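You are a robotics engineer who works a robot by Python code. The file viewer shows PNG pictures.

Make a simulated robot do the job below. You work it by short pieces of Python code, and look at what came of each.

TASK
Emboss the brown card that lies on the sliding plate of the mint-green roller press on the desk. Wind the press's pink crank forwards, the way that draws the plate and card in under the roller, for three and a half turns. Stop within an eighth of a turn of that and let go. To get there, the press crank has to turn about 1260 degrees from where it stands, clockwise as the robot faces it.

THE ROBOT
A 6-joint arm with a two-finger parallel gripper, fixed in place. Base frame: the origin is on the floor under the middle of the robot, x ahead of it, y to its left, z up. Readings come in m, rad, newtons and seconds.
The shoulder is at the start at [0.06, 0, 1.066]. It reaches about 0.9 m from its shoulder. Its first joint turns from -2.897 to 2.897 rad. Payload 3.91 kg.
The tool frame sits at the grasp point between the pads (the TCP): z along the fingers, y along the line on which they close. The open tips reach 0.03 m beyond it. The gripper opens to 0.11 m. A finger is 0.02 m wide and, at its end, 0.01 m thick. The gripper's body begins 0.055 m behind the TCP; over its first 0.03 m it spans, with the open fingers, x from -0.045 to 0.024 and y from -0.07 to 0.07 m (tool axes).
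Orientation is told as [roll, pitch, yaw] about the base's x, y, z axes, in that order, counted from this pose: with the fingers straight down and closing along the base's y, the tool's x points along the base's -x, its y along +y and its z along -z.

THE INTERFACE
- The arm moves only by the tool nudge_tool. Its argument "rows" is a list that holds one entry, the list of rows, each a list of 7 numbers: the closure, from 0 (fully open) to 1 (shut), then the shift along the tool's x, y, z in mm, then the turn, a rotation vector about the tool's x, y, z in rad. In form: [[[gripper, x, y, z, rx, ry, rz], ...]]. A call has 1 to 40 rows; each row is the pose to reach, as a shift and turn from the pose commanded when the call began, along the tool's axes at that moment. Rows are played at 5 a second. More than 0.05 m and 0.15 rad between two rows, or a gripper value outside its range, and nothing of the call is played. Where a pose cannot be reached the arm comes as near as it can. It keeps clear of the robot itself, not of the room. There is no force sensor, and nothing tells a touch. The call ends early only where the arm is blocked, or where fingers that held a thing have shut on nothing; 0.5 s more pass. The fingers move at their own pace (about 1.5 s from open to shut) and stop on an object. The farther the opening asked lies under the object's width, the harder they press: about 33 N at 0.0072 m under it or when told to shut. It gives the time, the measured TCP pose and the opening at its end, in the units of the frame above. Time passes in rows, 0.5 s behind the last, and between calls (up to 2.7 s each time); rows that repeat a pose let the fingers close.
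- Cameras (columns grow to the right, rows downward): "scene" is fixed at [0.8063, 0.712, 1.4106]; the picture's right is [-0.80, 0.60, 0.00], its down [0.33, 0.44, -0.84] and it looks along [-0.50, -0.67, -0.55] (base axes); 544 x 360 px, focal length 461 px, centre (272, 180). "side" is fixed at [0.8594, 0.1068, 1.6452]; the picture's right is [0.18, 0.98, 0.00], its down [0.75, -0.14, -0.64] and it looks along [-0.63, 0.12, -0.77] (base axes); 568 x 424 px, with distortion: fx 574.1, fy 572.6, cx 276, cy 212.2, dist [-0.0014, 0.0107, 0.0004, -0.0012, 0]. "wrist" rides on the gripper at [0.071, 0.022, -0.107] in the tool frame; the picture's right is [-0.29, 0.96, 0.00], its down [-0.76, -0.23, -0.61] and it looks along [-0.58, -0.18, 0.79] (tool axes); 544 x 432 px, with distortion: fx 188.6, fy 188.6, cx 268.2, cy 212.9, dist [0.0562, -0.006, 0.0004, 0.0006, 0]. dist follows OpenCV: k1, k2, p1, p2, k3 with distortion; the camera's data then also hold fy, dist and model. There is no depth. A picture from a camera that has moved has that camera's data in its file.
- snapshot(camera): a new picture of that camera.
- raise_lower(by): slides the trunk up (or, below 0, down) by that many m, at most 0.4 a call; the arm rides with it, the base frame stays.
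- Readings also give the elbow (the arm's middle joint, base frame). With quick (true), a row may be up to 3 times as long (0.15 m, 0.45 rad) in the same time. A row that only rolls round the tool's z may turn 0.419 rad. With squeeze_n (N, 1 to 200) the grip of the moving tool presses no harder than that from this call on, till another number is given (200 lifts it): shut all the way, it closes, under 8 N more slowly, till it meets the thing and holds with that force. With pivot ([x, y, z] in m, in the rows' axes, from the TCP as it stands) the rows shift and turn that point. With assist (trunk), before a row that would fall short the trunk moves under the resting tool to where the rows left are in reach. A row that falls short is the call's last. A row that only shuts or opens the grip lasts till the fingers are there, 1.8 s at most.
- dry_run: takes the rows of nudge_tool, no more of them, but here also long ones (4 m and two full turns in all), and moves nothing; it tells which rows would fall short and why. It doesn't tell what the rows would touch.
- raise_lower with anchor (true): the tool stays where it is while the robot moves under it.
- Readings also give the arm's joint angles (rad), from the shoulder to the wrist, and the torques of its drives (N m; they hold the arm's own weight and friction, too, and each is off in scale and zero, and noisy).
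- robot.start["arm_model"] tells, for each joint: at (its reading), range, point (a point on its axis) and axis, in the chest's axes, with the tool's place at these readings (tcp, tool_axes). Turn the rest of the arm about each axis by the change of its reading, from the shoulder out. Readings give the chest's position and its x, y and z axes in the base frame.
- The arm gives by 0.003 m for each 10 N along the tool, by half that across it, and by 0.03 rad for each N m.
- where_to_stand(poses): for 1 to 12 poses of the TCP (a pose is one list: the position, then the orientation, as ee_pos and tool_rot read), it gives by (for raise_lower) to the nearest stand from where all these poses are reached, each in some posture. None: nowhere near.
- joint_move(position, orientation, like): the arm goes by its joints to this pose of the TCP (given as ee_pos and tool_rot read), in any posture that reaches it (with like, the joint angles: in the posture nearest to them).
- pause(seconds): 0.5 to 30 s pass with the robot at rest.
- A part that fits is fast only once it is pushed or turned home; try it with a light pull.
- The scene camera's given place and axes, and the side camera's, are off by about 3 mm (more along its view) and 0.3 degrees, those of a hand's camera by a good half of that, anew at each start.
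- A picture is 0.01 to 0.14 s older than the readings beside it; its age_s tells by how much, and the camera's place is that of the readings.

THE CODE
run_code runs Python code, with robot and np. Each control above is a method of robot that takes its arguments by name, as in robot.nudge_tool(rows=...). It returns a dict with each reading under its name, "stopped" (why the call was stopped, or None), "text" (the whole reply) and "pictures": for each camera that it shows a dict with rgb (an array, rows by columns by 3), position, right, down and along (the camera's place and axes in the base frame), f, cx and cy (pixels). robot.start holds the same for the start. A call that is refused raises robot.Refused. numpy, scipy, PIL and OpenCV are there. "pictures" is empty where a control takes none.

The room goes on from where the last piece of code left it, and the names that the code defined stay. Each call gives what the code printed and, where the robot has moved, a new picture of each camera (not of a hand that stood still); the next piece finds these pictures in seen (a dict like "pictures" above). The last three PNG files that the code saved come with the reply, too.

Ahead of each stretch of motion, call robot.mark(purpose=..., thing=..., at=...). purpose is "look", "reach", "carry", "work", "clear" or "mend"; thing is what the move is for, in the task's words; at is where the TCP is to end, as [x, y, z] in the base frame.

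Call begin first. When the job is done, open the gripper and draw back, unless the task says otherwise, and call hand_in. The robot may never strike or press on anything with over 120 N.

Request:
begin()

```text
The code runs in /workdir/runs/start0.
clock: 0.0
ee_pos: [0.4296, -0.0138, 1.1442]
tool_rot: [0.0, 0.0, 0.001]
opening: 0.1098
joint angles: [0.038, 0.195, 0.0, 1.524, 0.0, 1.422, -0.042]
joint torques: [0.29, -7.97, 0.04, -6.55, -0.03, 0.0, -0.1]
elbow: [0.0997, -0.0009, 1.4259]
trunk travel left (down, up): [-0.506, 0.084]
chest position: [-0.0, 0.0009, 1.0654]
chest axes: [[1.0, 0.0004, -0.0004], [-0.0004, 1.0, -0.0004], [0.0004, 0.0004, 1.0]]
at 0 s; pictures: scene, wrist, side
```

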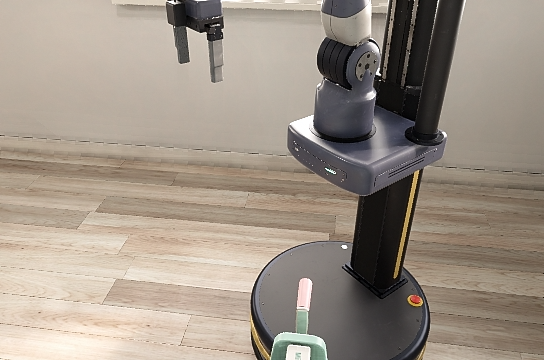

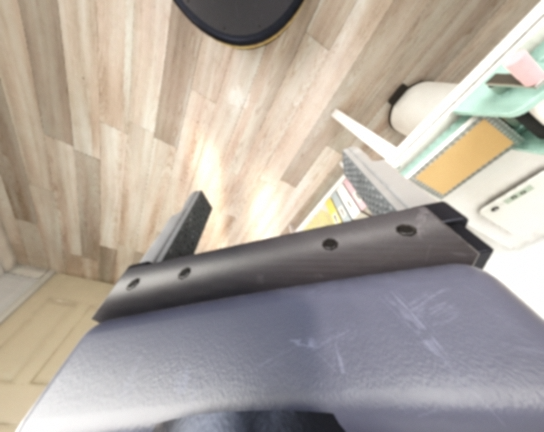

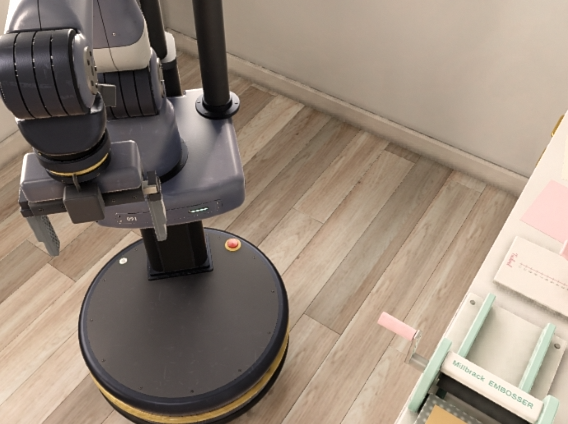

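```python
from PIL import Image
import pprint
S=robot.start
print(S.keys())
for k,v in S.items():
    if k!='pictures': print(k, v)
for c,p in S['pictures'].items():
    print(c,{k:v for k,v in p.items() if k!='rgb'})
def crop(p,box,sc,name):
    im=Image.fromarray(p['rgb']).crop(box)
    im=im.resize((im.width*sc,im.height*sc),Image.BICUBIC); im.save(name)
P=S['pictures']
crop(P['side'],(360,264,568,424),5,'a.png')
crop(P['scene'],(250,260,350,360),8,'b.png')
crop(P['wrist'],(384,20,544,220),5,'c.png')
```

```text
dict_keys(['stopped', 'text', 'clock', 'ee_pos', 'tool_rot', 'opening', 'joint angles', 'joint torques', 'elbow', 'trunk travel left (down, up)', 'chest position', 'chest axes', 'pictures', 'arm_model'])
stopped None
text clock: 0.0
ee_pos: [0.4296, -0.0138, 1.1442]
tool_rot: [0.0, 0.0, 0.001]
opening: 0.1098
joint angles: [0.038, 0.195, 0.0, 1.524, 0.0, 1.422, -0.042]
joint torques: [0.29, -7.97, 0.04, -6.55, -0.03, 0.0, -0.1]
elbow: [0.0997, -0.0009, 1.4259]
trunk travel left (down, up): [-0.506, 0.084]
chest position: [-0.0, 0.0009, 1.0654]
chest axes: [[1.0, 0.0004, -0.0004], [-0.0004, 1.0, -0.0004], [0.0004, 0.0004, 1.0]]
clock 0.0
ee_pos [0.4296, -0.0138, 1.1442]
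tool_rot [0.0, 0.0, 0.001]
opening 0.1098
joint angles [0.038, 0.195, 0.0, 1.524, 0.0, 1.422, -0.042]
joint torques [0.29, -7.97, 0.04, -6.55, -0.03, 0.0, -0.1]
elbow [0.0997, -0.0009, 1.4259]
trunk travel left (down, up) [-0.506, 0.084]
chest position [-0.0, 0.0009, 1.0654]
chest axes [[1.0, 0.0004, -0.0004], [-0.0004, 1.0, -0.0004], [0.0004, 0.0004, 1.0]]
arm_model {'at': [0.03927, 0.19548, 0.0, 1.5235, -0.00017, 1.42209, -0.04119], 'range': [[-2.86234, 2.86234], [-1.46608, 2.05949], [0.0, 0.0], [0.03491, 2.6529], [-2.86234, 2.86234], [-2.00713, 2.00713], [-3.00197, 3.00197]], 'point': [[0.0597, -0.0004, -0.1654], [0.0596, -0.0005, 0.0002], [0.0807, -0.0013, 0.1073], [0.1007, -0.0022, 0.3631], [0.2025, -0.0062, 0.3176], [0.4284, -0.015, 0.284], [0.4284, -0.015, 0.214]], 'axis': [[0.0004, 0.0004, -1.0], [0.0392, 0.9992, 0.0004], [0.0, 0.0, 0.0], [0.0392, 0.9992, 0.0004], [0.9884, -0.0387, -0.1471], [0.0392, 0.9992, 0.0003], [0.001, 0.0003, -1.0]], 'slides': [False, False, False, False, False, False, False], 'tcp': [0.4286, -0.015, 0.079], 'tool_axes': [[-1.0, -0.0019, -0.001], [-0.0019, 1.0, 0.0002], [0.001, 0.0003, -1.0]]}
scene {'position': array([0.8063, 0.712 , 1.4106]), 'right': array([-0.7996,  0.6005,  0.    ]), 'down': array([ 0.3299,  0.4393, -0.8355]), 'along': array([-0.5017, -0.6681, -0.5494]), 'f': 461.4, 'cx': 272.0, 'cy': 180.0, 'age_s': 0.12}
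wrist {'position': array([0.3591, 0.0081, 1.2511]), 'right': array([ 2.886e-01,  9.574e-01, -3.000e-04]), 'down': array([ 0.7603, -0.229 ,  0.6078]), 'along': array([ 0.5819, -0.1756, -0.7941]), 'f': 188.6, 'cx': 268.2, 'cy': 212.9, 'fy': 188.6, 'dist': array([ 0.0562, -0.006 ,  0.0004,  0.0006,  0.    ]), 'model': 'radial', 'age_s': 0.114}
side {'position': array([0.8594, 0.1068, 1.6452]), 'right': array([0.1826, 0.9832, 0.    ]), 'down': array([ 0.7526, -0.1398, -0.6434]), 'along': array([-0.6326,  0.1175, -0.7655]), 'f': 574.1, 'cx': 276.0, 'cy': 212.2, 'fy': 572.6, 'dist': array([-0.0014,  0.0107,  0.0004, -0.0012,  0.    ]), 'model': 'radial', 'age_s': 0.102}
at 0 s; pictures: a.png, b.png, c.png
```

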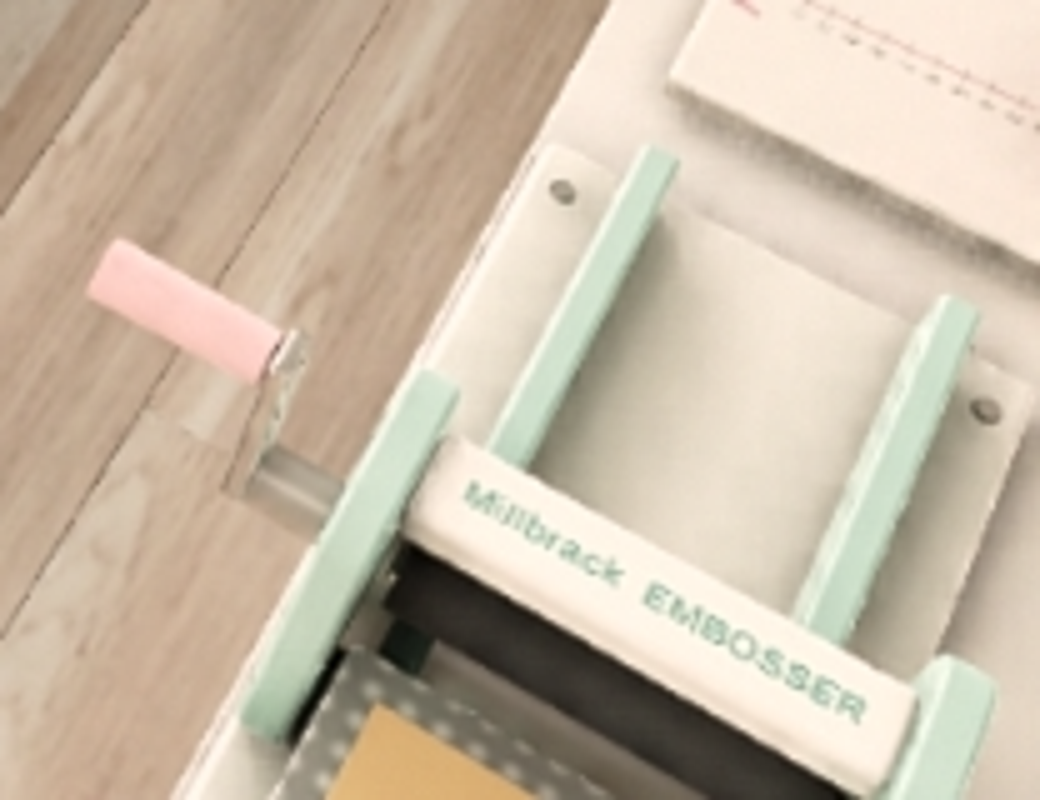

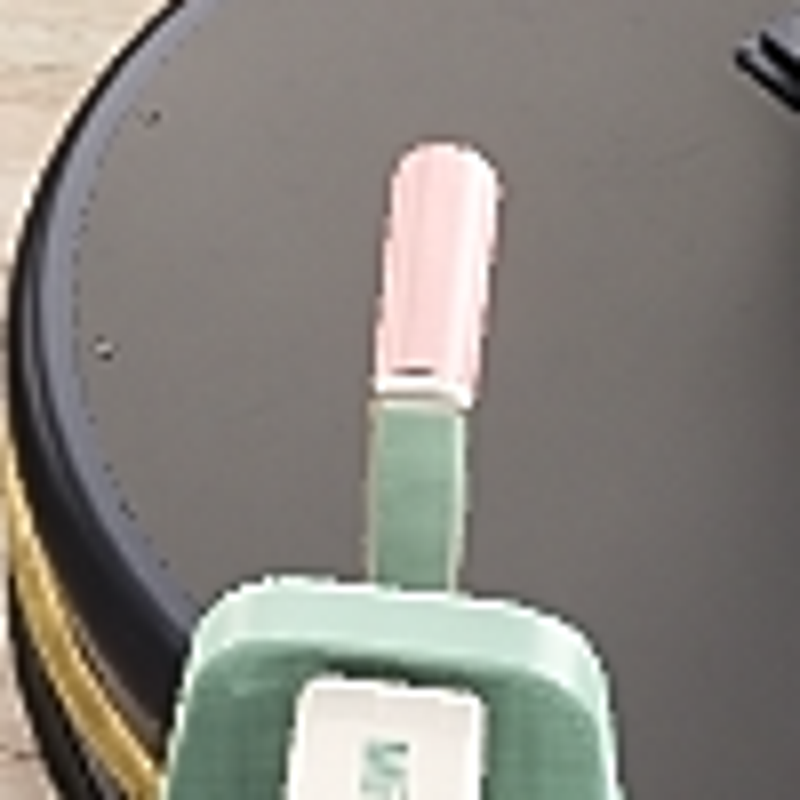

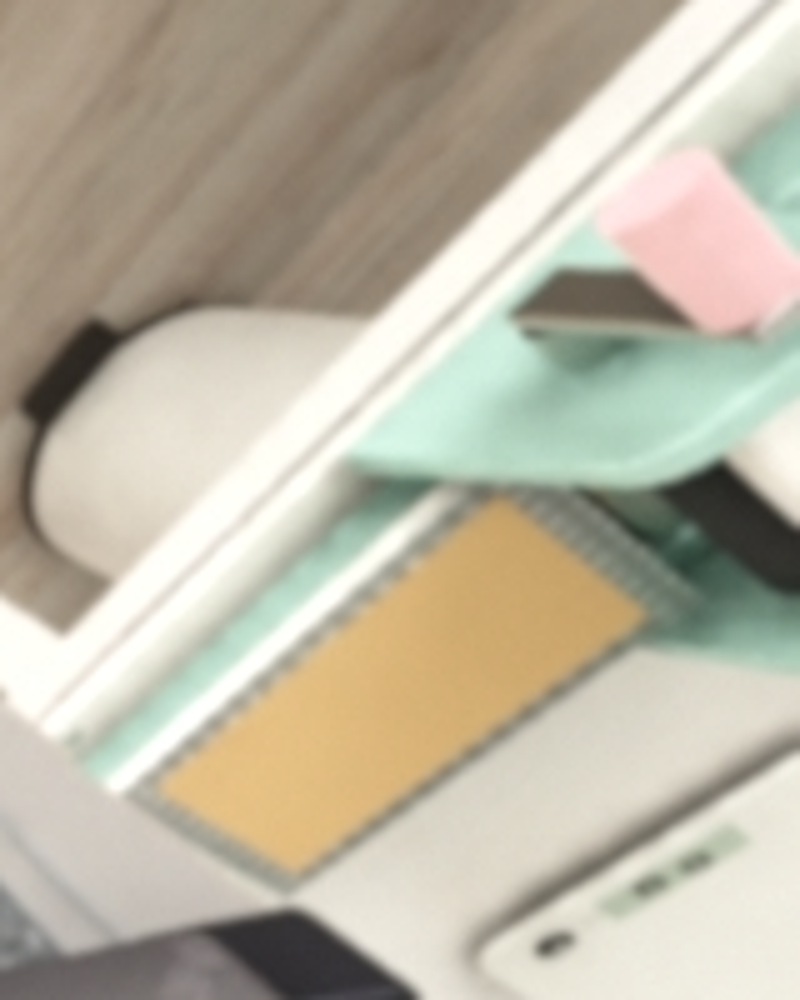

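```python
import cv2
from scipy.spatial.transform import Rotation as Rot
from scipy.optimize import least_squares
np.set_printoptions(precision=4,suppress=True)
def K(p): return np.array([[p['f'],0,p['cx']],[0,p.get('fy',p['f']),p['cy']],[0,0,1.]])
def Rc(p):
    R=np.array([p['right'],p['down'],p['along']]); u,s,v=np.linalg.svd(R); return u@v
def D(p): return np.array(p.get('dist',np.zeros(5)),float)
def proj(p,X):
    X=np.atleast_2d(X).astype(float)
    Xc=(X-p['position'])@Rc(p).T
    return cv2.projectPoints(Xc,np.zeros(3),np.zeros(3),K(p),D(p))[0][:,0]
def ray(p,uv):
    n=cv2.undistortPointsIter(np.array([[uv]],float),K(p),D(p),None,None,(3,100,1e-9))[0,0]
    d=Rc(p).T@np.array([n[0],n[1],1]); return d/np.linalg.norm(d)
def tri(obs):
    A=np.zeros((3,3));b=np.zeros(3)
    for p,uv in obs:
        d=ray(p,uv);M=np.eye(3)-np.outer(d,d);A+=M;b+=M@p['position']
    X=np.linalg.solve(A,b)
    return X,[proj(p,X)[0]-uv for p,uv in obs]
def onz(p,uv,z):
    d=ray(p,uv);return p['position']+d*(z-p['position'][2])/d[2]
sd=lambda x,y:np.array([360+x/5-.5,264+y/5-.5])
sc=lambda x,y:np.array([250+x/8-.5,260+y/8-.5])
wr=lambda x,y:np.array([384+x/5-.5,20+y/5-.5])
print('tip',tri([(P['side'],sd(105,268)),(P['scene'],sc(444,180)),(P['wrist'],wr(652,190))]))
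print('tip',tri([(P['side'],sd(105,268)),(P['scene'],sc(444,180))]))
print('root',tri([(P['side'],sd(270,358)),(P['scene'],sc(424,405)),(P['wrist'],wr(755,295))]))
print('armtop',tri([(P['side'],sd(290,348)),(P['scene'],sc(422,390))]))
print('armbottom',tri([(P['side'],sd(240,475)),(P['wrist'],wr(540,295))]))
print('card corner',tri([(P['side'],sd(378,706)),(P['wrist'],wr(503,496))]))
print('beam c1',tri([(P['side'],sd(455,437)),(P['scene'],sc(485,695))]))
print('beam c2',tri([(P['side'],sd(412,520)),(P['scene'],sc(303,680))]))
for z in (0.85,0.9,0.95):
    a=onz(P['side'],sd(455,437),z);b=onz(P['side'],sd(915,687),z);d=b-a
    print(a,b,np.degrees(np.arctan2(d[1],d[0])))
    a=onz(P['side'],sd(610,0),z);b=onz(P['side'],sd(170,798),z);d=b-a
    print(a,b,np.degrees(np.arctan2(d[1],d[0])))
```

```text
tip (array([0.462 , 0.3382, 0.8886]), [array([-0.8724, -1.2339]), array([0.1081, 0.9911]), array([-0.3112,  1.2169])])
tip (array([0.4639, 0.3385, 0.8909]), [array([-0.0694, -0.9253]), array([-0.6712,  0.5864])])
root (array([0.4998, 0.3772, 0.8879]), [array([-0.6347, -0.8966]), array([0.0904, 0.7551]), array([-0.2856,  0.8142])])
armtop (array([0.5041, 0.3805, 0.8991]), [array([-0.0344, -0.3016]), array([-0.229 ,  0.2002])])
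armbottom (array([0.5033, 0.3816, 0.8152]), [array([ 0.2731, -0.3539]), array([-0.6102,  0.3443])])
card corner (array([0.5786, 0.4   , 0.8087]), [array([ 0.3671, -0.4479]), array([-0.6507,  0.2965])])
beam c1 (array([0.529 , 0.4254, 0.88  ]), [array([-0.2475, -1.6884]), array([-1.3539,  1.1832])])
beam c2 (array([0.551, 0.404, 0.879]), [array([-0.2552, -1.548 ]), array([-1.2192,  1.0474])])
[0.5188 0.4372 0.85  ] [0.6155 0.5366 0.85  ] 45.77354286741107
[0.3767 0.5486 0.85  ] [0.6071 0.319  0.85  ] -44.89326707004234
[0.5402 0.4164 0.9   ] [0.6309 0.5095 0.9   ] 45.77354286741103
[0.407  0.5208 0.9   ] [0.623  0.3056 0.9   ] -44.89326707004235
[0.5616 0.3956 0.95  ] [0.6462 0.4825 0.95  ] 45.773542867411045
[0.4374 0.493  0.95  ] [0.6389 0.2923 0.95  ] -44.89326707004234
at 0 s; pictures: none, as the robot has not moved
```

```python
AM=S['arm_model']; R0=np.diag([-1.,1,-1])
def rot2R(r): return Rot.from_euler('xyz',r).as_matrix()@R0
def fk(q,chest=np.array(S['chest position']),full=False):
    T=np.eye(4); pts=[];axs=[]
    for i in range(7):
        ax=np.array(AM['axis'][i]);pt=np.array(AM['point'][i])
        pts.append(T[:3,:3]@pt+T[:3,3]+chest); axs.append(T[:3,:3]@ax)
        if np.linalg.norm(ax)<.5: continue
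        R=Rot.from_rotvec(ax/np.linalg.norm(ax)*(q[i]-AM['at'][i])).as_matrix()
        M=np.eye(4);M[:3,:3]=R;M[:3,3]=pt-R@pt;T=T@M
    p=T[:3,:3]@np.array(AM['tcp'])+T[:3,3]+chest; R=T[:3,:3]@np.array(AM['tool_axes']).T
    return (p,R,np.array(pts),np.array(axs)) if full else (p,R)
def ik(p,R,q0,chest=np.array(S['chest position'])):
    idx=[0,1,3,4,5,6]
    def f(x):
        q=np.zeros(7);q[idx]=x;pp,RR=fk(q,chest)
        return np.r_[pp-p,0.3*Rot.from_matrix(RR@R.T).as_rotvec()]
    r=least_squares(f,np.array(q0)[idx]);q=np.zeros(7);q[idx]=r.x;return q,np.abs(r.fun).max()
yaw=np.radians(45.3);a=np.array([np.cos(yaw),np.sin(yaw),0]);up=np.array([0,0,1.]);rt=np.cross(a,up)
Rg=rot2R([0,-np.pi/2,yaw]);print(Rg,rt)
tip=np.array([0.4625,0.3385,0.889])
G=tip+a*0.017
q=[-0.7,1,0,2,0,-1.3,0]
for th in range(0,360,45):
    t=np.radians(th);p=G-up*.068+.068*(up*np.cos(t)+rt*np.sin(t))
    q,e=ik(p,Rg,q);print(th,q,round(e,5))
pre=tip-a*0.06
qpre,e=ik(pre,Rg,q);print(pre,qpre,e)
q0=np.array(S['joint angles'])
for s in np.linspace(0,1,11):
    p,R,pts,_=fk(q0+(qpre-q0)*s,full=True);print(round(s,1),p,R[:,2],'along',round((p-tip)@a,3),pts[5])
print(robot.where_to_stand(poses=[list(pre)+[0,-np.pi/2,yaw]]+[list(G-up*.068+.068*(up*np.cos(t)+rt*np.sin(t)))+[0,-np.pi/2,yaw] for t in np.arange(8)*np.pi/4])['text'])
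```

```text
[[-0.     -0.7108  0.7034]
 [-0.      0.7034  0.7108]
 [-1.     -0.     -0.    ]] [ 0.7108 -0.7034  0.    ]
0 [-0.6469  1.1984  0.      1.8218 -0.1448 -1.45    0.0175] 0.0
45 [-0.5102  1.2583  0.      1.7585 -0.2826 -1.4503  0.0347] 0.0
90 [-0.4562  1.3968  0.      1.6502 -0.3358 -1.4808  0.0311] 0.0
135 [-0.5101  1.5316  0.      1.5607 -0.2809 -1.5228  0.0136] 0.0
180 [-0.6469  1.5883  0.      1.5399 -0.1438 -1.5569  0.0019] 0.0
225 [-0.7892  1.5339  0.      1.5992 -0.0015 -1.5617 -0.    ] 0.0
270 [-0.8485  1.398   0.      1.706   0.0579 -1.5326 -0.0022] 0.0
315 [-0.7892  1.2577  0.      1.7993 -0.0015 -1.4856  0.0001] 0.0
[0.4203 0.2959 0.889 ] [-0.6049  1.2188  0.      2.0375 -0.1869 -1.6829 -0.0213] 1.0197398481182063e-13
0.0 [ 0.4285 -0.0136  1.1444] [ 0.0011  0.0005 -1.    ] along -0.274 [ 0.4282 -0.0136  1.3494]
0.1 [0.4816 0.0081 1.0916] [ 0.1576 -0.0121 -0.9874] along -0.221 [0.4493 0.0107 1.2941]
0.2 [0.5242 0.0371 1.0431] [ 0.3108  0.0017 -0.9505] along -0.171 [0.4605 0.0369 1.238 ]
0.3 [0.5549 0.0723 0.9999] [ 0.4531  0.0444 -0.8903] along -0.124 [0.462  0.0633 1.1824]
0.4 [0.5725 0.1119 0.9626] [ 0.5768  0.1151 -0.8087] along -0.084 [0.4542 0.0884 1.1284]
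0.5 [0.5764 0.1536 0.932 ] [ 0.6747  0.2094 -0.7078] along -0.051 [0.4381 0.1108 1.0771]
0.6 [0.5667 0.1947 0.9086] [ 0.7416  0.3198 -0.5897] along -0.029 [0.4146 0.1292 1.0294]
0.7 [0.5441 0.2322 0.8925] [ 0.7752  0.4362 -0.4569] along -0.018 [0.3852 0.1428 0.9862]
0.8 [0.5105 0.2631 0.8841] [ 0.7766  0.5472 -0.3122] along -0.02 [0.3512 0.151  0.948 ]
0.9 [0.4682 0.285  0.883 ] [ 0.7502  0.6419 -0.1586] along -0.034 [0.3143 0.1534 0.9155]
1.0 [0.4203 0.2959 0.889 ] [0.7034 0.7108 0.    ] along -0.06 [0.2761 0.1502 0.889 ]
by: 0.0
at 0 s; pictures: scene, wrist, side
```

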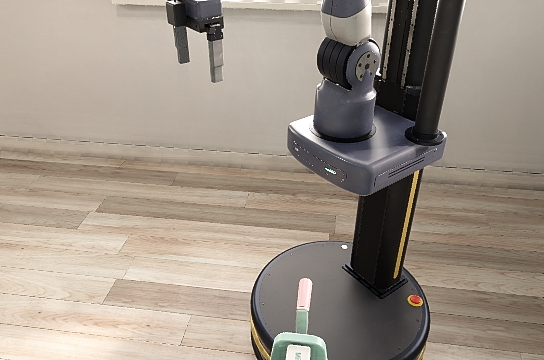

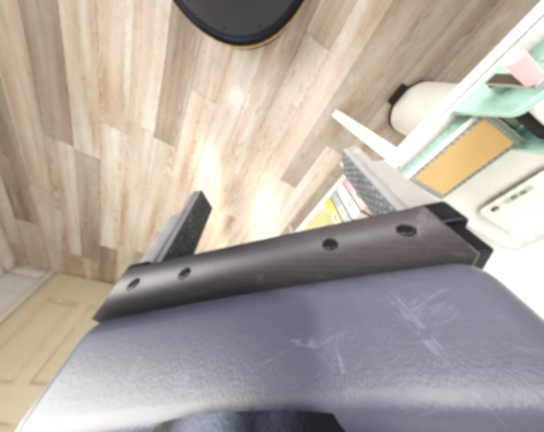

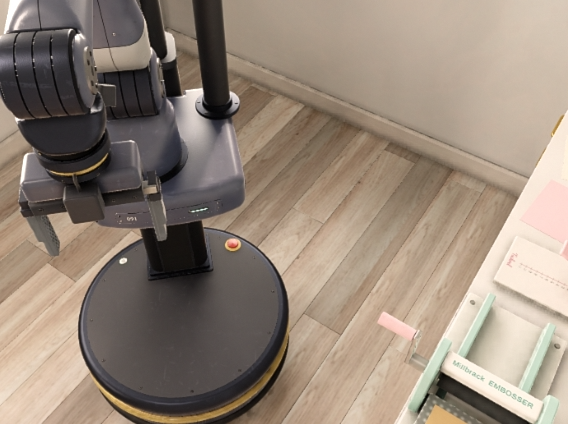

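```python
cmd_p=np.array(S['ee_pos']);cmd_R=rot2R(S['tool_rot'])
def mkrows(poses):
    return [[float(g)]+[float(v) for v in cmd_R.T@(p-cmd_p)*1000]+[float(v) for v in Rot.from_matrix(cmd_R.T@R).as_rotvec()] for g,p,R in poses]
LOG=[]
def play(poses,**kw):
    global cmd_p,cmd_R
    r=robot.nudge_tool(rows=[mkrows(poses)],**kw)
    cmd_p,cmd_R=poses[-1][1].copy(),poses[-1][2].copy()
    LOG.append((cmd_p,cmd_R,r))
    print(r['text']);print('stopped',r['stopped'],'err mm',(np.array(r['ee_pos'])-cmd_p)*1000,'rot',Rot.from_matrix(rot2R(r['tool_rot'])@cmd_R.T).as_rotvec())
    return r
sm=lambda x:(lambda y:y*y*(3-2*y))(np.clip(x,0,1))
N=20;path=[];q=q0.copy();prev=(cmd_p,cmd_R)
for i in range(1,N+1):
    s=sm(i/N);p=cmd_p+(pre-cmd_p)*s
    az=np.arctan2(p[1]-0.0005,p[0]-0.06)
    y=az*sm(s/0.25) if s<0.25 else az+(yaw-az)*sm((s-0.7)/0.3)
    R=rot2R([0,-np.pi/2*s,y]);path.append((0.45*s,p,R))
    q,e=ik(p,R,q);print(i,round(s,2),q,round(np.linalg.norm(p-prev[0]),3),round(Rot.from_matrix(prev[1].T@R).magnitude(),3));prev=(p,R)
print(robot.dry_run(rows=[mkrows(path)])['text'])
print(tri([(P['side'],np.array([240.,180])),(P['scene'],np.array([372.,172]))]))
```

```text
1 0.01 [ 0.0323  0.1934  0.      1.5322 -0.0001  1.4051 -0.0323] 0.003 0.011
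2 0.03 [ 0.0152  0.1783  0.      1.5657  0.0002  1.354  -0.0147] 0.008 0.033
3 0.06 [-0.0132  0.1562  0.      1.618  -0.0016  1.2725  0.0117] 0.013 0.051
4 0.1 [-0.0519  0.1303  0.      1.6857 -0.0064  1.1628  0.0357] 0.017 0.07
5 0.16 [-0.0972  0.1047  0.      1.7654 -0.0101  1.0267  0.0381] 0.021 0.094
6 0.22 [-0.1439  0.0842  0.      1.8537 -0.0044  0.8649  0.0112] 0.024 0.118
7 0.28 [-0.1964  0.0753  0.      1.9464 -0.0006  0.6778  0.0004] 0.026 0.12
8 0.35 [-0.253   0.0852  0.      2.0391 -0.0006  0.4649  0.0004] 0.028 0.124
9 0.43 [-0.3105  0.1221  0.      2.1265 -0.0007  0.2256  0.0004] 0.029 0.129
10 0.5 [-0.3673  0.1934  0.      2.2023  0.0001 -0.039  -0.0005] 0.03 0.13
11 0.57 [-0.4219  0.3029  0.      2.2594 -0.0005 -0.3229  0.    ] 0.03 0.13
12 0.65 [-0.4732  0.4452  0.      2.2916 -0.0006 -0.6124 -0.    ] 0.029 0.126
13 0.72 [-0.5178  0.6051  0.      2.2956 -0.0066 -0.8866  0.0015] 0.028 0.121
14 0.78 [-0.5262  0.7625  0.      2.2725 -0.0837 -1.1246  0.0093] 0.026 0.132
15 0.84 [-0.5242  0.9017  0.      2.228  -0.1652 -1.313   0.0019] 0.024 0.125
16 0.9 [-0.5337  1.0156  0.      2.174  -0.2109 -1.4537 -0.0102] 0.021 0.1
17 0.94 [-0.5549  1.1038  0.      2.1214 -0.2202 -1.5563 -0.0183] 0.017 0.074
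18 0.97 [-0.5792  1.1671  0.      2.0776 -0.2087 -1.627  -0.0213] 0.013 0.053
19 0.99 [-0.5979  1.2056  0.      2.0481 -0.1935 -1.6688 -0.0215] 0.008 0.033
20 1.0 [-0.6049  1.2188  0.      2.0375 -0.1869 -1.6829 -0.0213] 0.003 0.011
every row is in reach
(array([0.1377, 0.1742, 0.8821]), [array([ 0.1066, -1.4105]), array([-0.8763,  0.8604])])
at 0 s; pictures: scene, wrist, side
```

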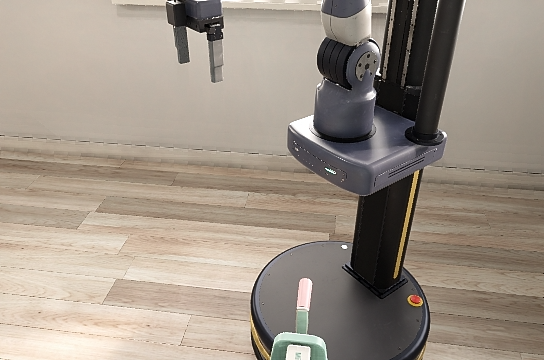

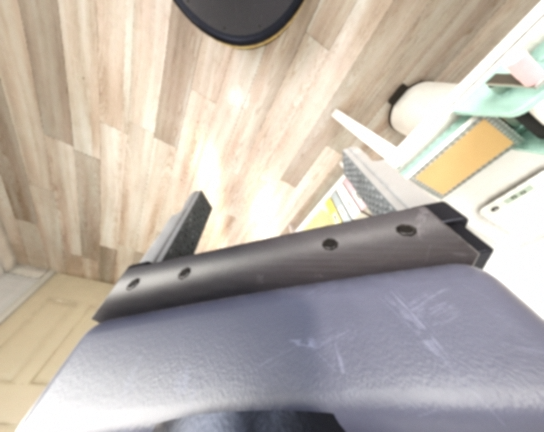

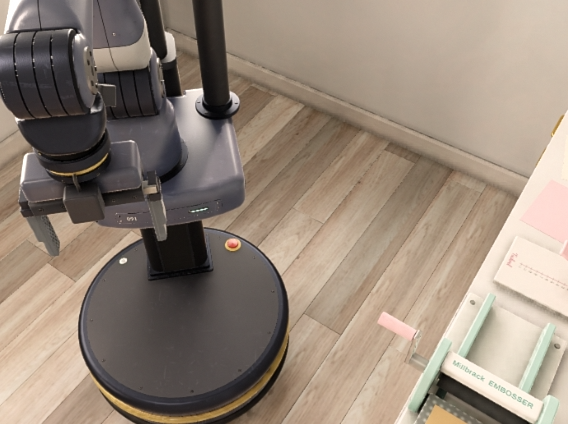

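```python
robot.mark(purpose="reach",thing="pink crank",at=[float(v) for v in pre])
r=play(path)
```

```text
clock: 5.2
ee_pos: [0.4199, 0.295, 0.8886]
tool_rot: [-0.582, -1.569, 1.371]
opening: 0.0602
joint angles: [-0.606, 1.218, 0.0, 2.042, -0.187, -1.689, -0.023]
joint torques: [0.44, -14.6, 0.17, 0.77, -0.06, -0.99, -0.09]
elbow: [0.3313, 0.1892, 1.2194]
joints allow a turn about the tool's z of: [2.967, -2.967]
trunk travel left (down, up): [-0.506, 0.084]
chest position: [0.0014, 0.0001, 1.065]
chest axes: [[1.0, 0.0, -0.0006], [0.0, 1.0, -0.0011], [0.0006, 0.0011, 1.0]]
stopped None err mm [-0.3963 -0.852  -0.4   ] rot [-0.0018  0.0004 -0.0016]
at 5 s; pictures: scene, wrist, side
```

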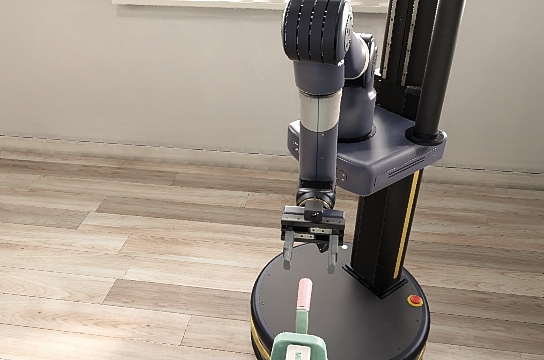

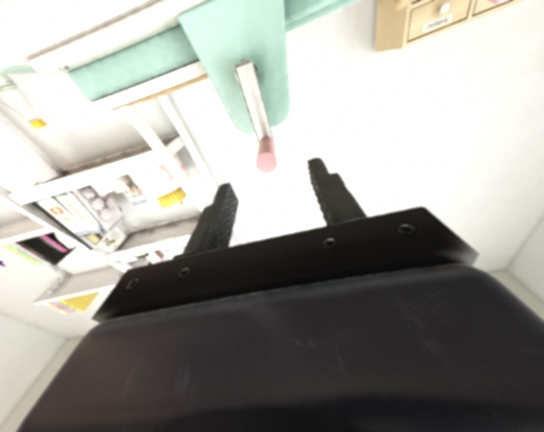

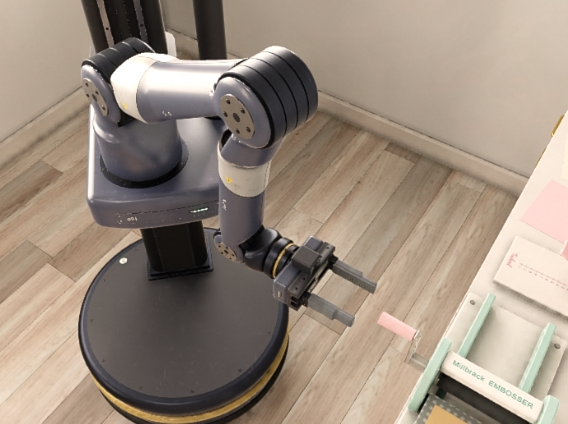

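```python
P1=dict(seen)
def avg(cam,n=6):
    ps=[robot.snapshot(camera=cam)['pictures'][cam] for _ in range(n)]
    p=dict(ps[0]);p['rgb']=np.mean([x['rgb'] for x in ps],0).astype(np.uint8);return p
print({k:v for k,v in P1['wrist'].items() if k!='rgb'})
def loc(X): return np.array([(X-tip)@rt,(X-tip)@a,X[2]])
def W(u,v,z): return np.array([tip[0],tip[1],0])+u*rt+v*a+z*up
def rect(p,v,ur,zr,res=0.0002,grid=True):
    us=np.arange(ur[0],ur[1],res);zs=np.arange(zr[1],zr[0],-res)
    U,Z=np.meshgrid(us,zs);X=W(0,v,0)+U[...,None]*rt+Z[...,None]*up
    Xc=(X-p['position'])@Rc(p).T;x=Xc[...,0]/Xc[...,2];y=Xc[...,1]/Xc[...,2];k=D(p);r2=x*x+y*y;f=1+k[0]*r2+k[1]*r2*r2
    xd=x*f+2*k[2]*x*y+k[3]*(r2+2*x*x);yd=y*f+k[2]*(r2+2*y*y)+2*k[3]*x*y
    im=cv2.remap(p['rgb'],(xd*p['f']+p['cx']).astype(np.float32),(yd*p.get('fy',p['f'])+p['cy']).astype(np.float32),cv2.INTER_CUBIC)
    if grid:
        for u in np.arange(np.ceil(ur[0]*100),ur[1]*100):
            for z in np.arange(np.ceil(zr[0]*100),zr[1]*100):
                c=(int(round((u/100-ur[0])/res)),int(round((zr[1]-z/100)/res)));cv2.circle(im,c,1,(0,0,255),-1)
            cv2.putText(im,str(int(u*10)),(c[0]-10,12),0,.4,(0,0,255))
        for z in np.arange(np.ceil(zr[0]*100),zr[1]*100): cv2.putText(im,str(int(z*10)),(0,int((zr[1]-z/100)/res)+4),0,.4,(0,0,255))
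    return im
Image.fromarray(rect(P1['wrist'],0.056,(-.08,.08),(.74,.94))).save('a.png')
crop(P1['wrist'],(200,40,340,200),6,'b.png')
crop(P1['side'],(320,264,460,394),8,'c.png')
```

```text
{'position': array([0.3296, 0.235 , 0.8179]), 'right': array([-0.6804,  0.673 ,  0.2899]), 'down': array([-0.2627, -0.5933,  0.761 ]), 'along': array([0.6842, 0.4416, 0.5804]), 'f': 188.6, 'cx': 268.2, 'cy': 212.9, 'fy': 188.6, 'dist': array([ 0.0562, -0.006 ,  0.0004,  0.0006,  0.    ]), 'model': 'radial', 'age_s': 0.095}
at 5 s; pictures: a.png, b.png, c.png
```

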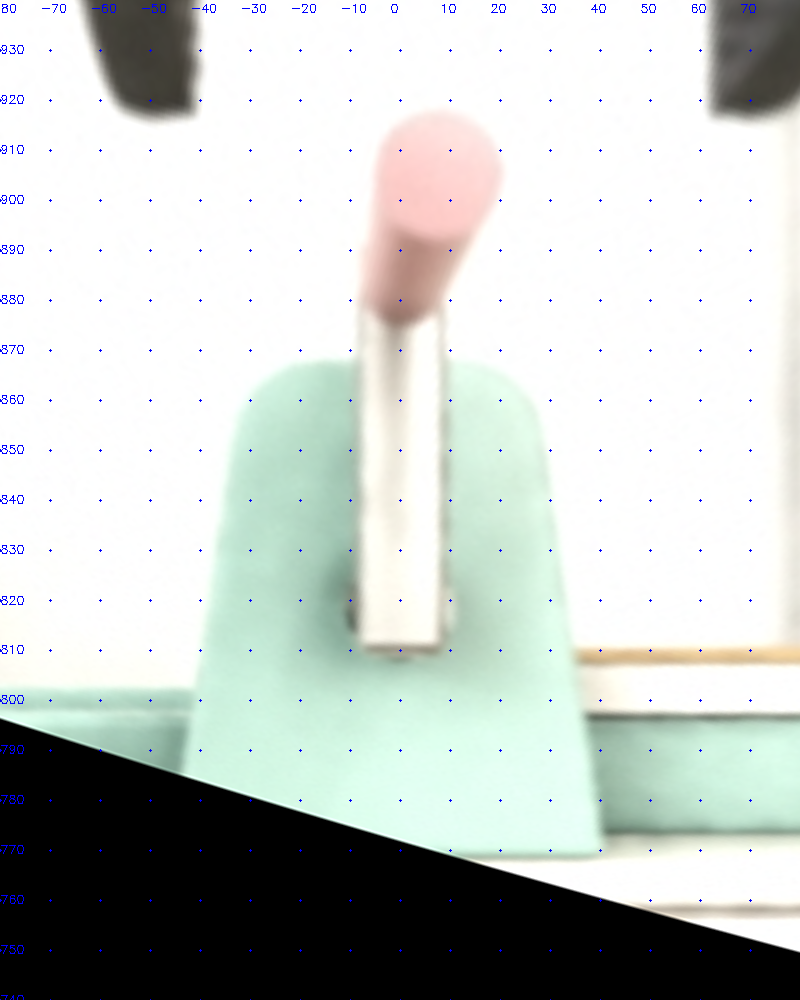

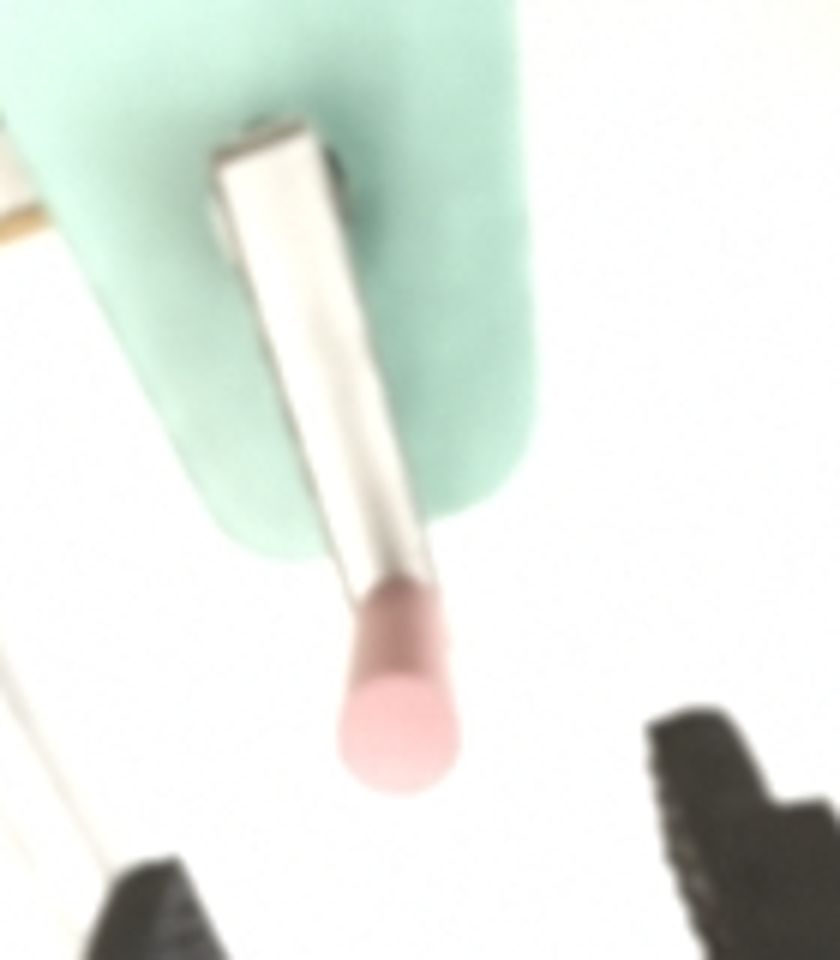

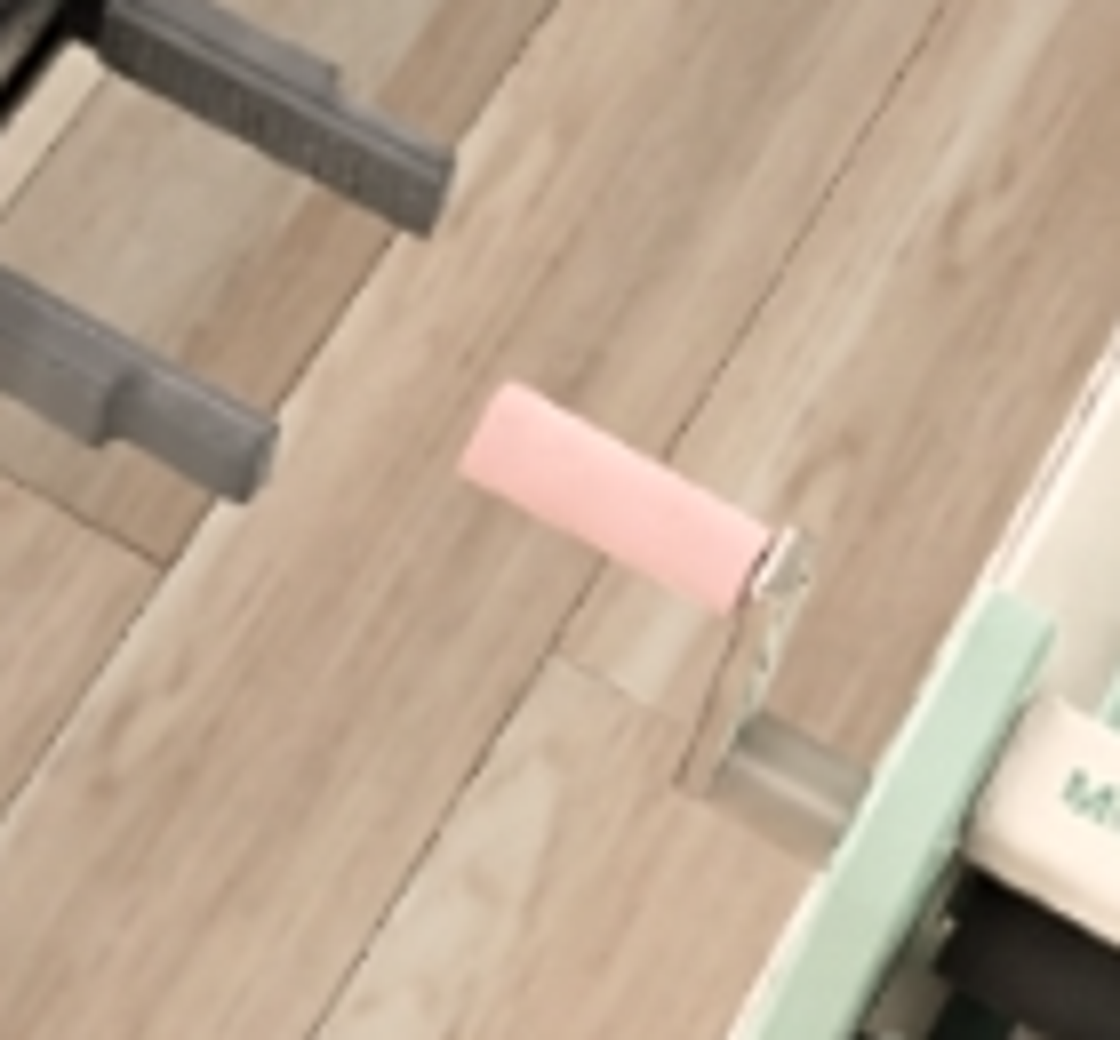

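```python
def fingers(r):
    p=np.array(r['ee_pos']);R=rot2R(r['tool_rot']);o=r['opening']/2;L=[]
    for s in(-1,1):
        c=[(-.01,s*o),(.01,s*o),(.01,s*(o+.01)),(-.01,s*(o+.01))]
        L.append(np.array([p+R@np.array([x,y,.03]) for x,y in c+c[:1]]))
        for x,y in c: L.append(np.array([p+R@np.array([x,y,z]) for z in(.03,.015,0)]))
    return L
def over(p,box,s,lines,name=None):
    im=np.array(Image.fromarray(p['rgb']).crop(box).resize(((box[2]-box[0])*s,(box[3]-box[1])*s),Image.BICUBIC))
    for l in lines:
        uv=(proj(p,l)+.5-np.array(box[:2]))*s
        cv2.polylines(im,[np.round(uv*16).astype(np.int32)],False,(255,0,0),1,cv2.LINE_AA,4)
    if name: Image.fromarray(im).save(name)
    return im
def circ(u,v,z,r): return np.array([W(u+r*np.cos(t),v,z+r*np.sin(t)) for t in np.linspace(0,2*np.pi,40)])
def crank(u,z,Rr,v0=0): return [circ(u,v0,z,.0095),circ(u,v0+.054,z,.0095),circ(u,v0+.062,z-Rr,.011),circ(u,v0+.09,z-Rr,.011)]
r1=r
L=fingers(r1)+crank(.001,.885,.065)
over(P1['side'],(320,264,460,394),8,L,'a.png')
over(P1['scene'],(265,235,355,345),9,L,'b.png')
over(P1['wrist'],(190,45,360,235),6,L,'c.png')
```

```text
at 5 s; pictures: a.png, b.png, c.png
```

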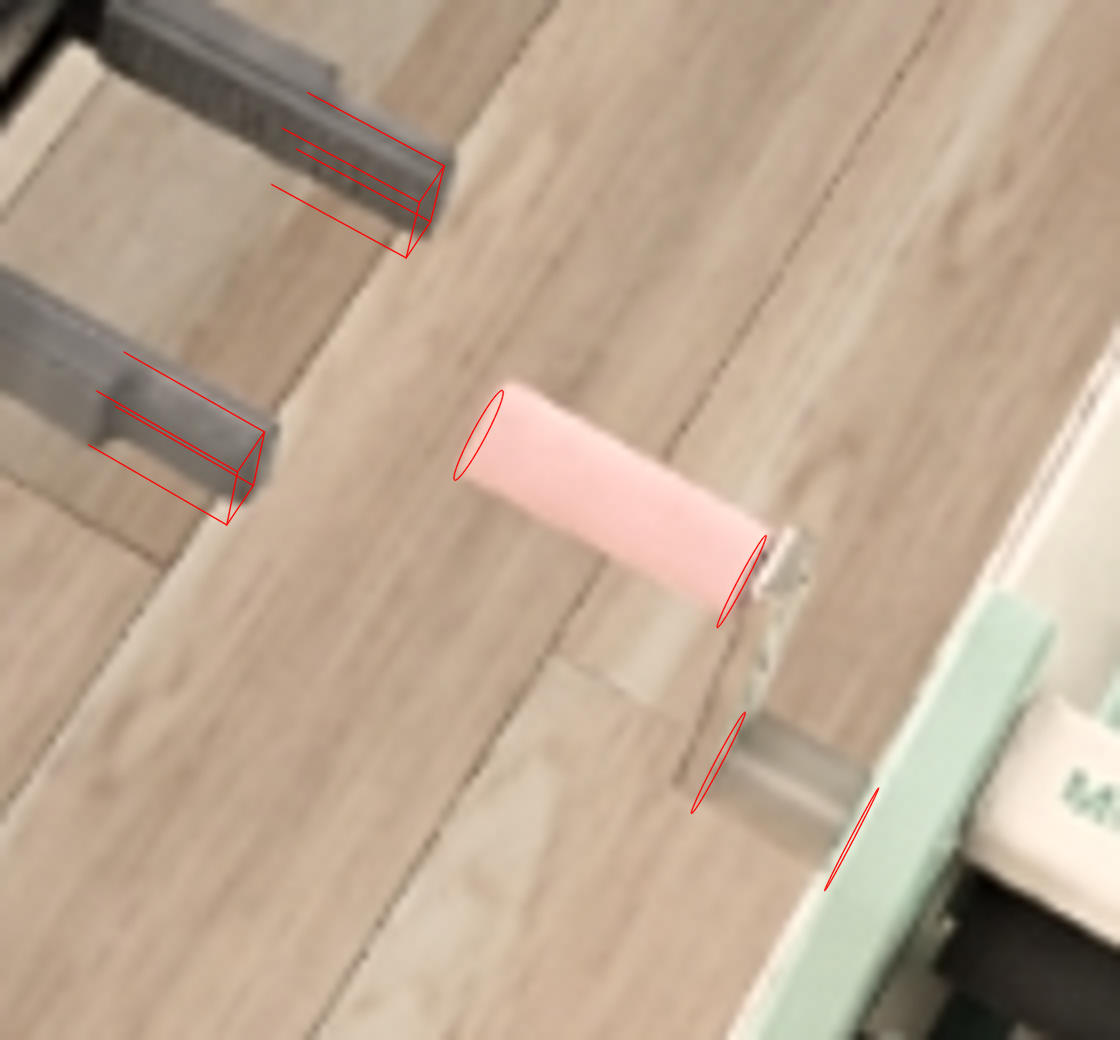

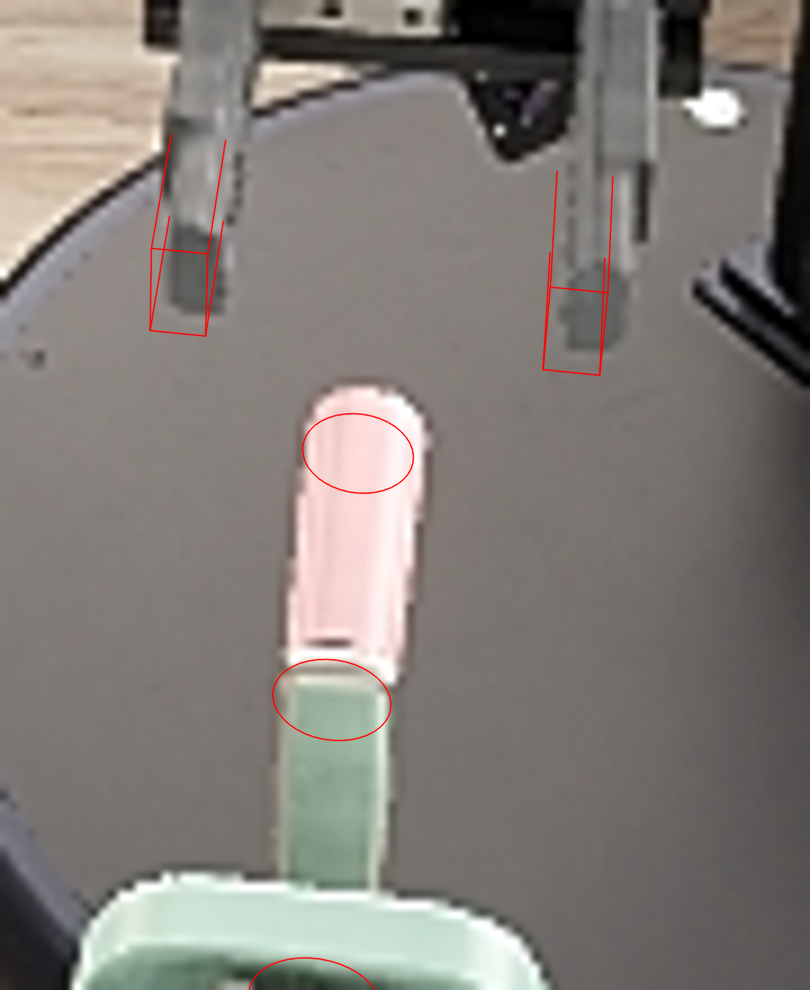

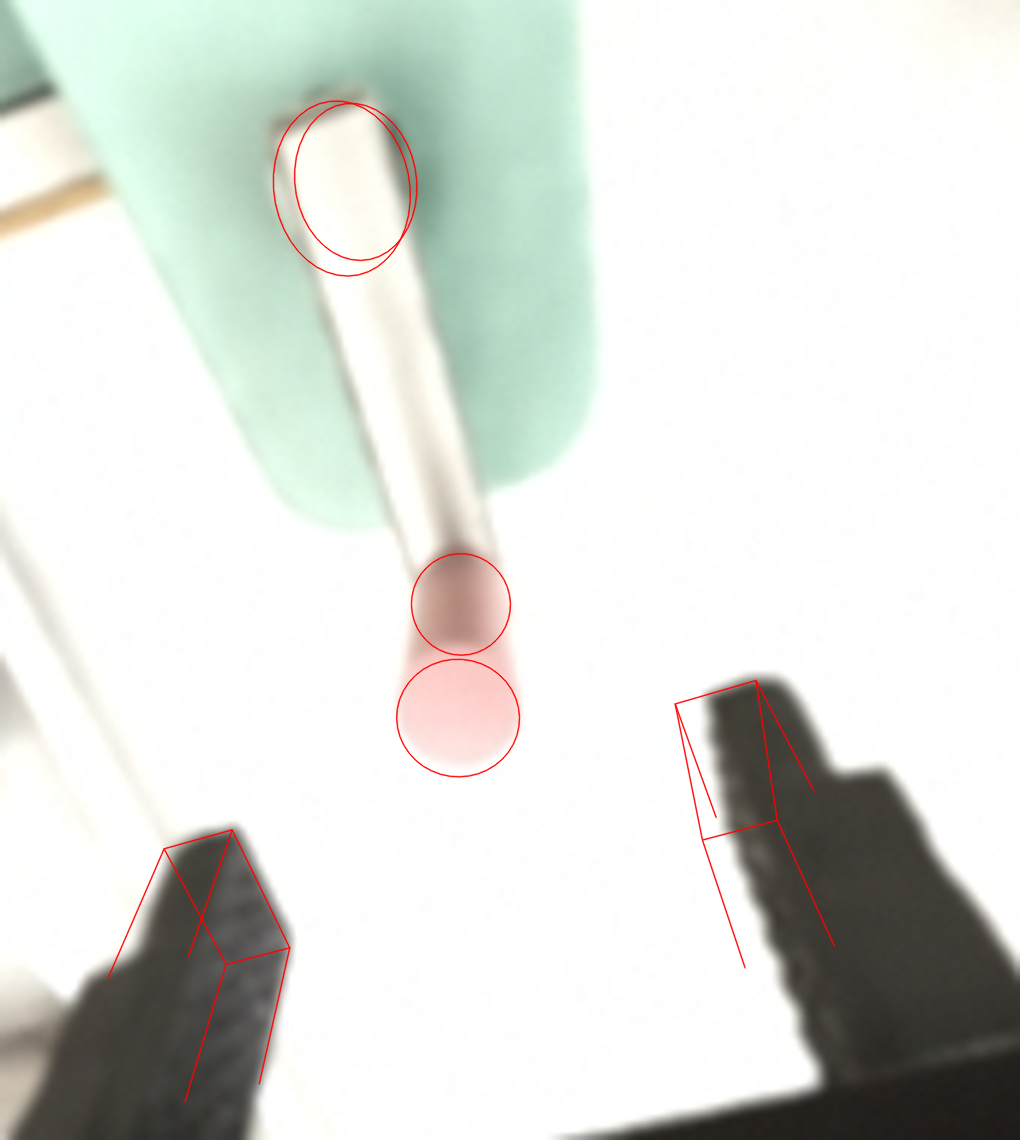

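```python
s8=lambda x,y:np.array([320+x/8-.5,264+y/8-.5])
c9=lambda x,y:np.array([265+x/9-.5,235+y/9-.5])
w6=lambda x,y:np.array([190+x/6-.5,45+y/6-.5])
def adj(p,d):
    q=dict(p);R=Rc(p);q['position']=p['position']+R.T@d[:3];R=Rot.from_rotvec(d[3:]).as_matrix()@R
    q['right'],q['down'],q['along']=R;return q
def T(r,x): return np.array(r['ee_pos'])+rot2R(r['tool_rot'])@np.array(x)
def geo(x):
    u,v,z,Rr,th,dy,Lh=x[18:25]
    A=Rot.from_rotvec([0,0,dy]).apply(a);B=np.cross(A,up);H=W(u,v,z)
    return H,A,B,Rr,th,Lh
def res(x,extra=None):
    ds,dc,dw=x[:6],x[6:12],x[12:18]
    ps,pc,pw,pw0=adj(P['side'],ds),adj(P['scene'],dc),adj(P1['wrist'],dw),adj(P['wrist'],dw)
    H,A,B,Rr,th,Lh=geo(x);t=H+Rr*(up*np.cos(th)+B*np.sin(th));o=[]
    def ob(p,X,uv,s=.4): o.extend((proj(p,X)[0]-uv)/s)
    ob(ps,T(r1,[0,.035,.03]),s8(440,195),.6);ob(ps,T(r1,[0,-.035,.03]),s8(262,462),.6)
    ob(pc,T(r1,[0,.035,.03]),c9(596,310),.6);ob(pc,T(r1,[0,-.035,.03]),c9(197,271),.6)
    ob(pw,T(r1,[.01,.0305,.03]),w6(700,692),1.5);ob(pw,T(r1,[.01,-.0305,.03]),w6(237,824),1.5);ob(pw,T(r1,[-.01,-.0305,.03]),w6(295,942),1.5)
    ob(ps,t,s8(484,423));ob(ps,t+A*Lh,s8(748,572));ob(ps,H+A*x[25],s8(738,754));ob(ps,H+A*x[26],s8(848,817))
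    ob(pc,t,c9(367,425));ob(pw,t,w6(459,704));ob(pw,t+A*Lh,w6(459,594),.8)
    ob(pw,H+A*x[25],proj(P1['wrist'],W(.0005,.056,.8183))[0],.6)
    ob(pw0,t,wr(652,190),1.)
    e=H+A*(Lh+.002)-up*x[27]
    ob(pw0,e,wr(537,293),1.);ob(pw,e,proj(P1['wrist'],W(.0002,.056,.8092))[0],.8)
    e=t+A*(Lh+.005)+up*x[27]
    ob(ps,e,s8(783,565),.6);ob(pc,e,c9(341,668),.6)
    d=onz(ps,sd(915,687),.88)-onz(ps,sd(455,437),.88);o.append((np.arctan2(d[1],d[0])-yaw-x[23])/.008)
    d=onz(ps,sd(170,798),.76)-onz(ps,sd(610,0),.76);o.append((np.arctan2(d[1],d[0])+np.pi/2-yaw-x[23])/.006)
    pr=np.array([.002,.002,.004,.004,.004,.004])
    o.extend(ds/pr);o.extend(dc/pr);o.extend(dw/pr/.55)
    if extra: extra(x,ob)
    return np.array(o)
x0=np.r_[np.zeros(18),0,0,.82,.065,0,0,.054,.062,.09,.009]
sol=least_squares(res,x0,x_scale=.001);x=sol.x
sdv=np.sqrt(np.diag(np.linalg.inv(sol.jac.T@sol.jac)))
print(x[:18].reshape(3,6));print(x[18:]);print(sdv[18:]);print(np.round(sol.fun,1))
H,A,B,Rr,th0,Lh=geo(x);print(H,A,Rr,th0,Lh)
```

```text
[[-0.0006  0.0006 -0.0008  0.0022  0.0024 -0.0028]
 [-0.001   0.0012 -0.0001  0.0038  0.0029 -0.0007]
 [-0.0013  0.0004  0.0042  0.0007  0.002   0.0008]]
[ 0.0027 -0.0014  0.8207  0.0629 -0.0072 -0.0023  0.0548  0.0648  0.0879
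  0.0087]
[0.0006 0.0007 0.0007 0.0007 0.0081 0.0053 0.0007 0.0008 0.0009 0.0006]
[-0.1  0.2 -0.1 -0.1 -0.7 -0.4 -0.  -0.4 -0.2 -0.4 -0.2 -0.4 -0.1  0.
 -0.2  0.1  0.6 -0.2 -0.2  0.2 -0.1  0.2  0.4  1.1 -0.6  0.7  0.3 -0.9
  1.1 -0.5 -0.1 -0.2 -0.9 -0.3 -0.4  0.8  0.1 -0.5 -0.1 -0.5  1.1 -0.3
 -0.3  0.3 -0.2  0.6  0.6 -0.7 -0.5  0.6 -0.   0.9  0.7 -0.2 -1.2  0.4
  1.9  0.3  0.9  0.3]
[0.4635 0.3356 0.8207] [0.705  0.7092 0.    ] 0.06288265017922837 -0.007229198234099379 0.05482842999092389
at 5 s; pictures: none, as the robot has not moved
```

```python
yawg=np.arctan2(A[1],A[0]);Rg=rot2R([0,-np.pi/2,yawg])
DEP=0.015
G=H+A*DEP+Rr*(up*np.cos(th0)+B*np.sin(th0))
robot.mark(purpose="reach",thing="pink crank",at=[float(v) for v in G])
p0=cmd_p.copy();d=G-p0;dl=d-A*(d@A)
N=7
r2=play([(0.45+0.15*i/N,p0+A*(d@A)*sm(i/N)+dl*sm(i/4),Rg) for i in range(1,N+1)])
```

```text
clock: 7.2
ee_pos: [0.4727, 0.3443, 0.8825]
tool_rot: [-0.647, -1.566, 1.439]
opening: 0.043
joint angles: [-0.639, 1.211, 0.0, 1.833, -0.154, -1.473, 0.014]
joint torques: [0.8, -15.21, 0.37, -0.67, -0.13, -1.1, -0.07]
elbow: [0.3244, 0.1979, 1.2239]
joints allow a turn about the tool's z of: [2.967, -2.967]
trunk travel left (down, up): [-0.506, 0.084]
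chest position: [0.0014, 0.0002, 1.065]
chest axes: [[1.0, 0.0, -0.0007], [0.0, 1.0, -0.0012], [0.0007, 0.0012, 1.0]]
stopped None err mm [-1.0147 -2.2559 -1.0461] rot [-0.0048  0.0006  0.0037]
at 7 s; pictures: scene, wrist, side
```

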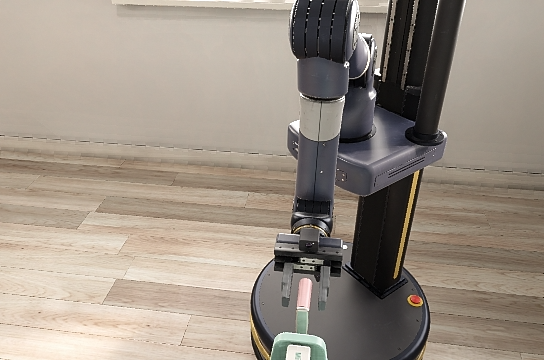

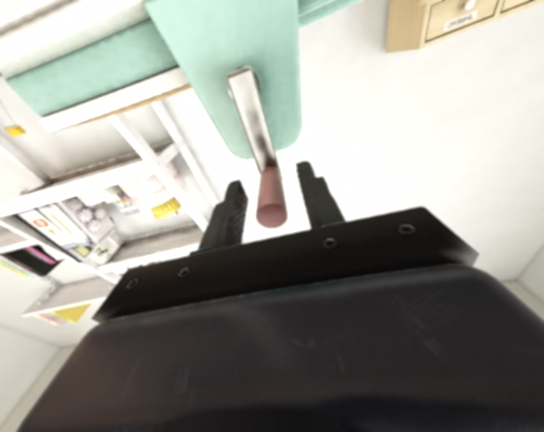

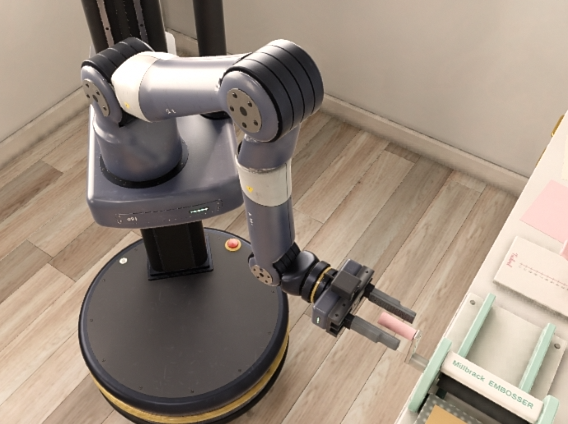

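```python
P2=dict(seen)
sn=robot.snapshot(camera='wrist');print(sn['text']);print(sn['pictures']['wrist']['position'],P2['wrist']['position'])
def crankL(x,th=None):
    H,A,B,Rr,t0,Lh=geo(x);th=t0 if th is None else th
    e=up*np.cos(th)+B*np.sin(th);t=H+Rr*e
    c=lambda X,r:np.array([X+r*(B*np.cos(k)+up*np.sin(k)) for k in np.linspace(0,2*np.pi,40)])
    return [c(t,.0095),c(t+A*Lh,.0095),c(H+A*x[25],.0105)]
rr=sn if 'ee_pos' in sn else r2
L=fingers(rr)+crankL(x)
over(adj(P2['side'],x[:6]),(320,264,460,394),8,L,'a.png')
over(adj(P2['wrist'],x[12:18]),(190,50,360,240),6,L,'b.png')
Image.fromarray(rect(adj(P2['wrist'],x[12:18]),0.056,(-.05,.05),(.79,.95),res=.00015)).save('c.png')
```

```text
taken
[0.3834 0.2847 0.8124] [0.3834 0.2847 0.8124]
at 7 s; pictures: a.png, b.png, c.png
```

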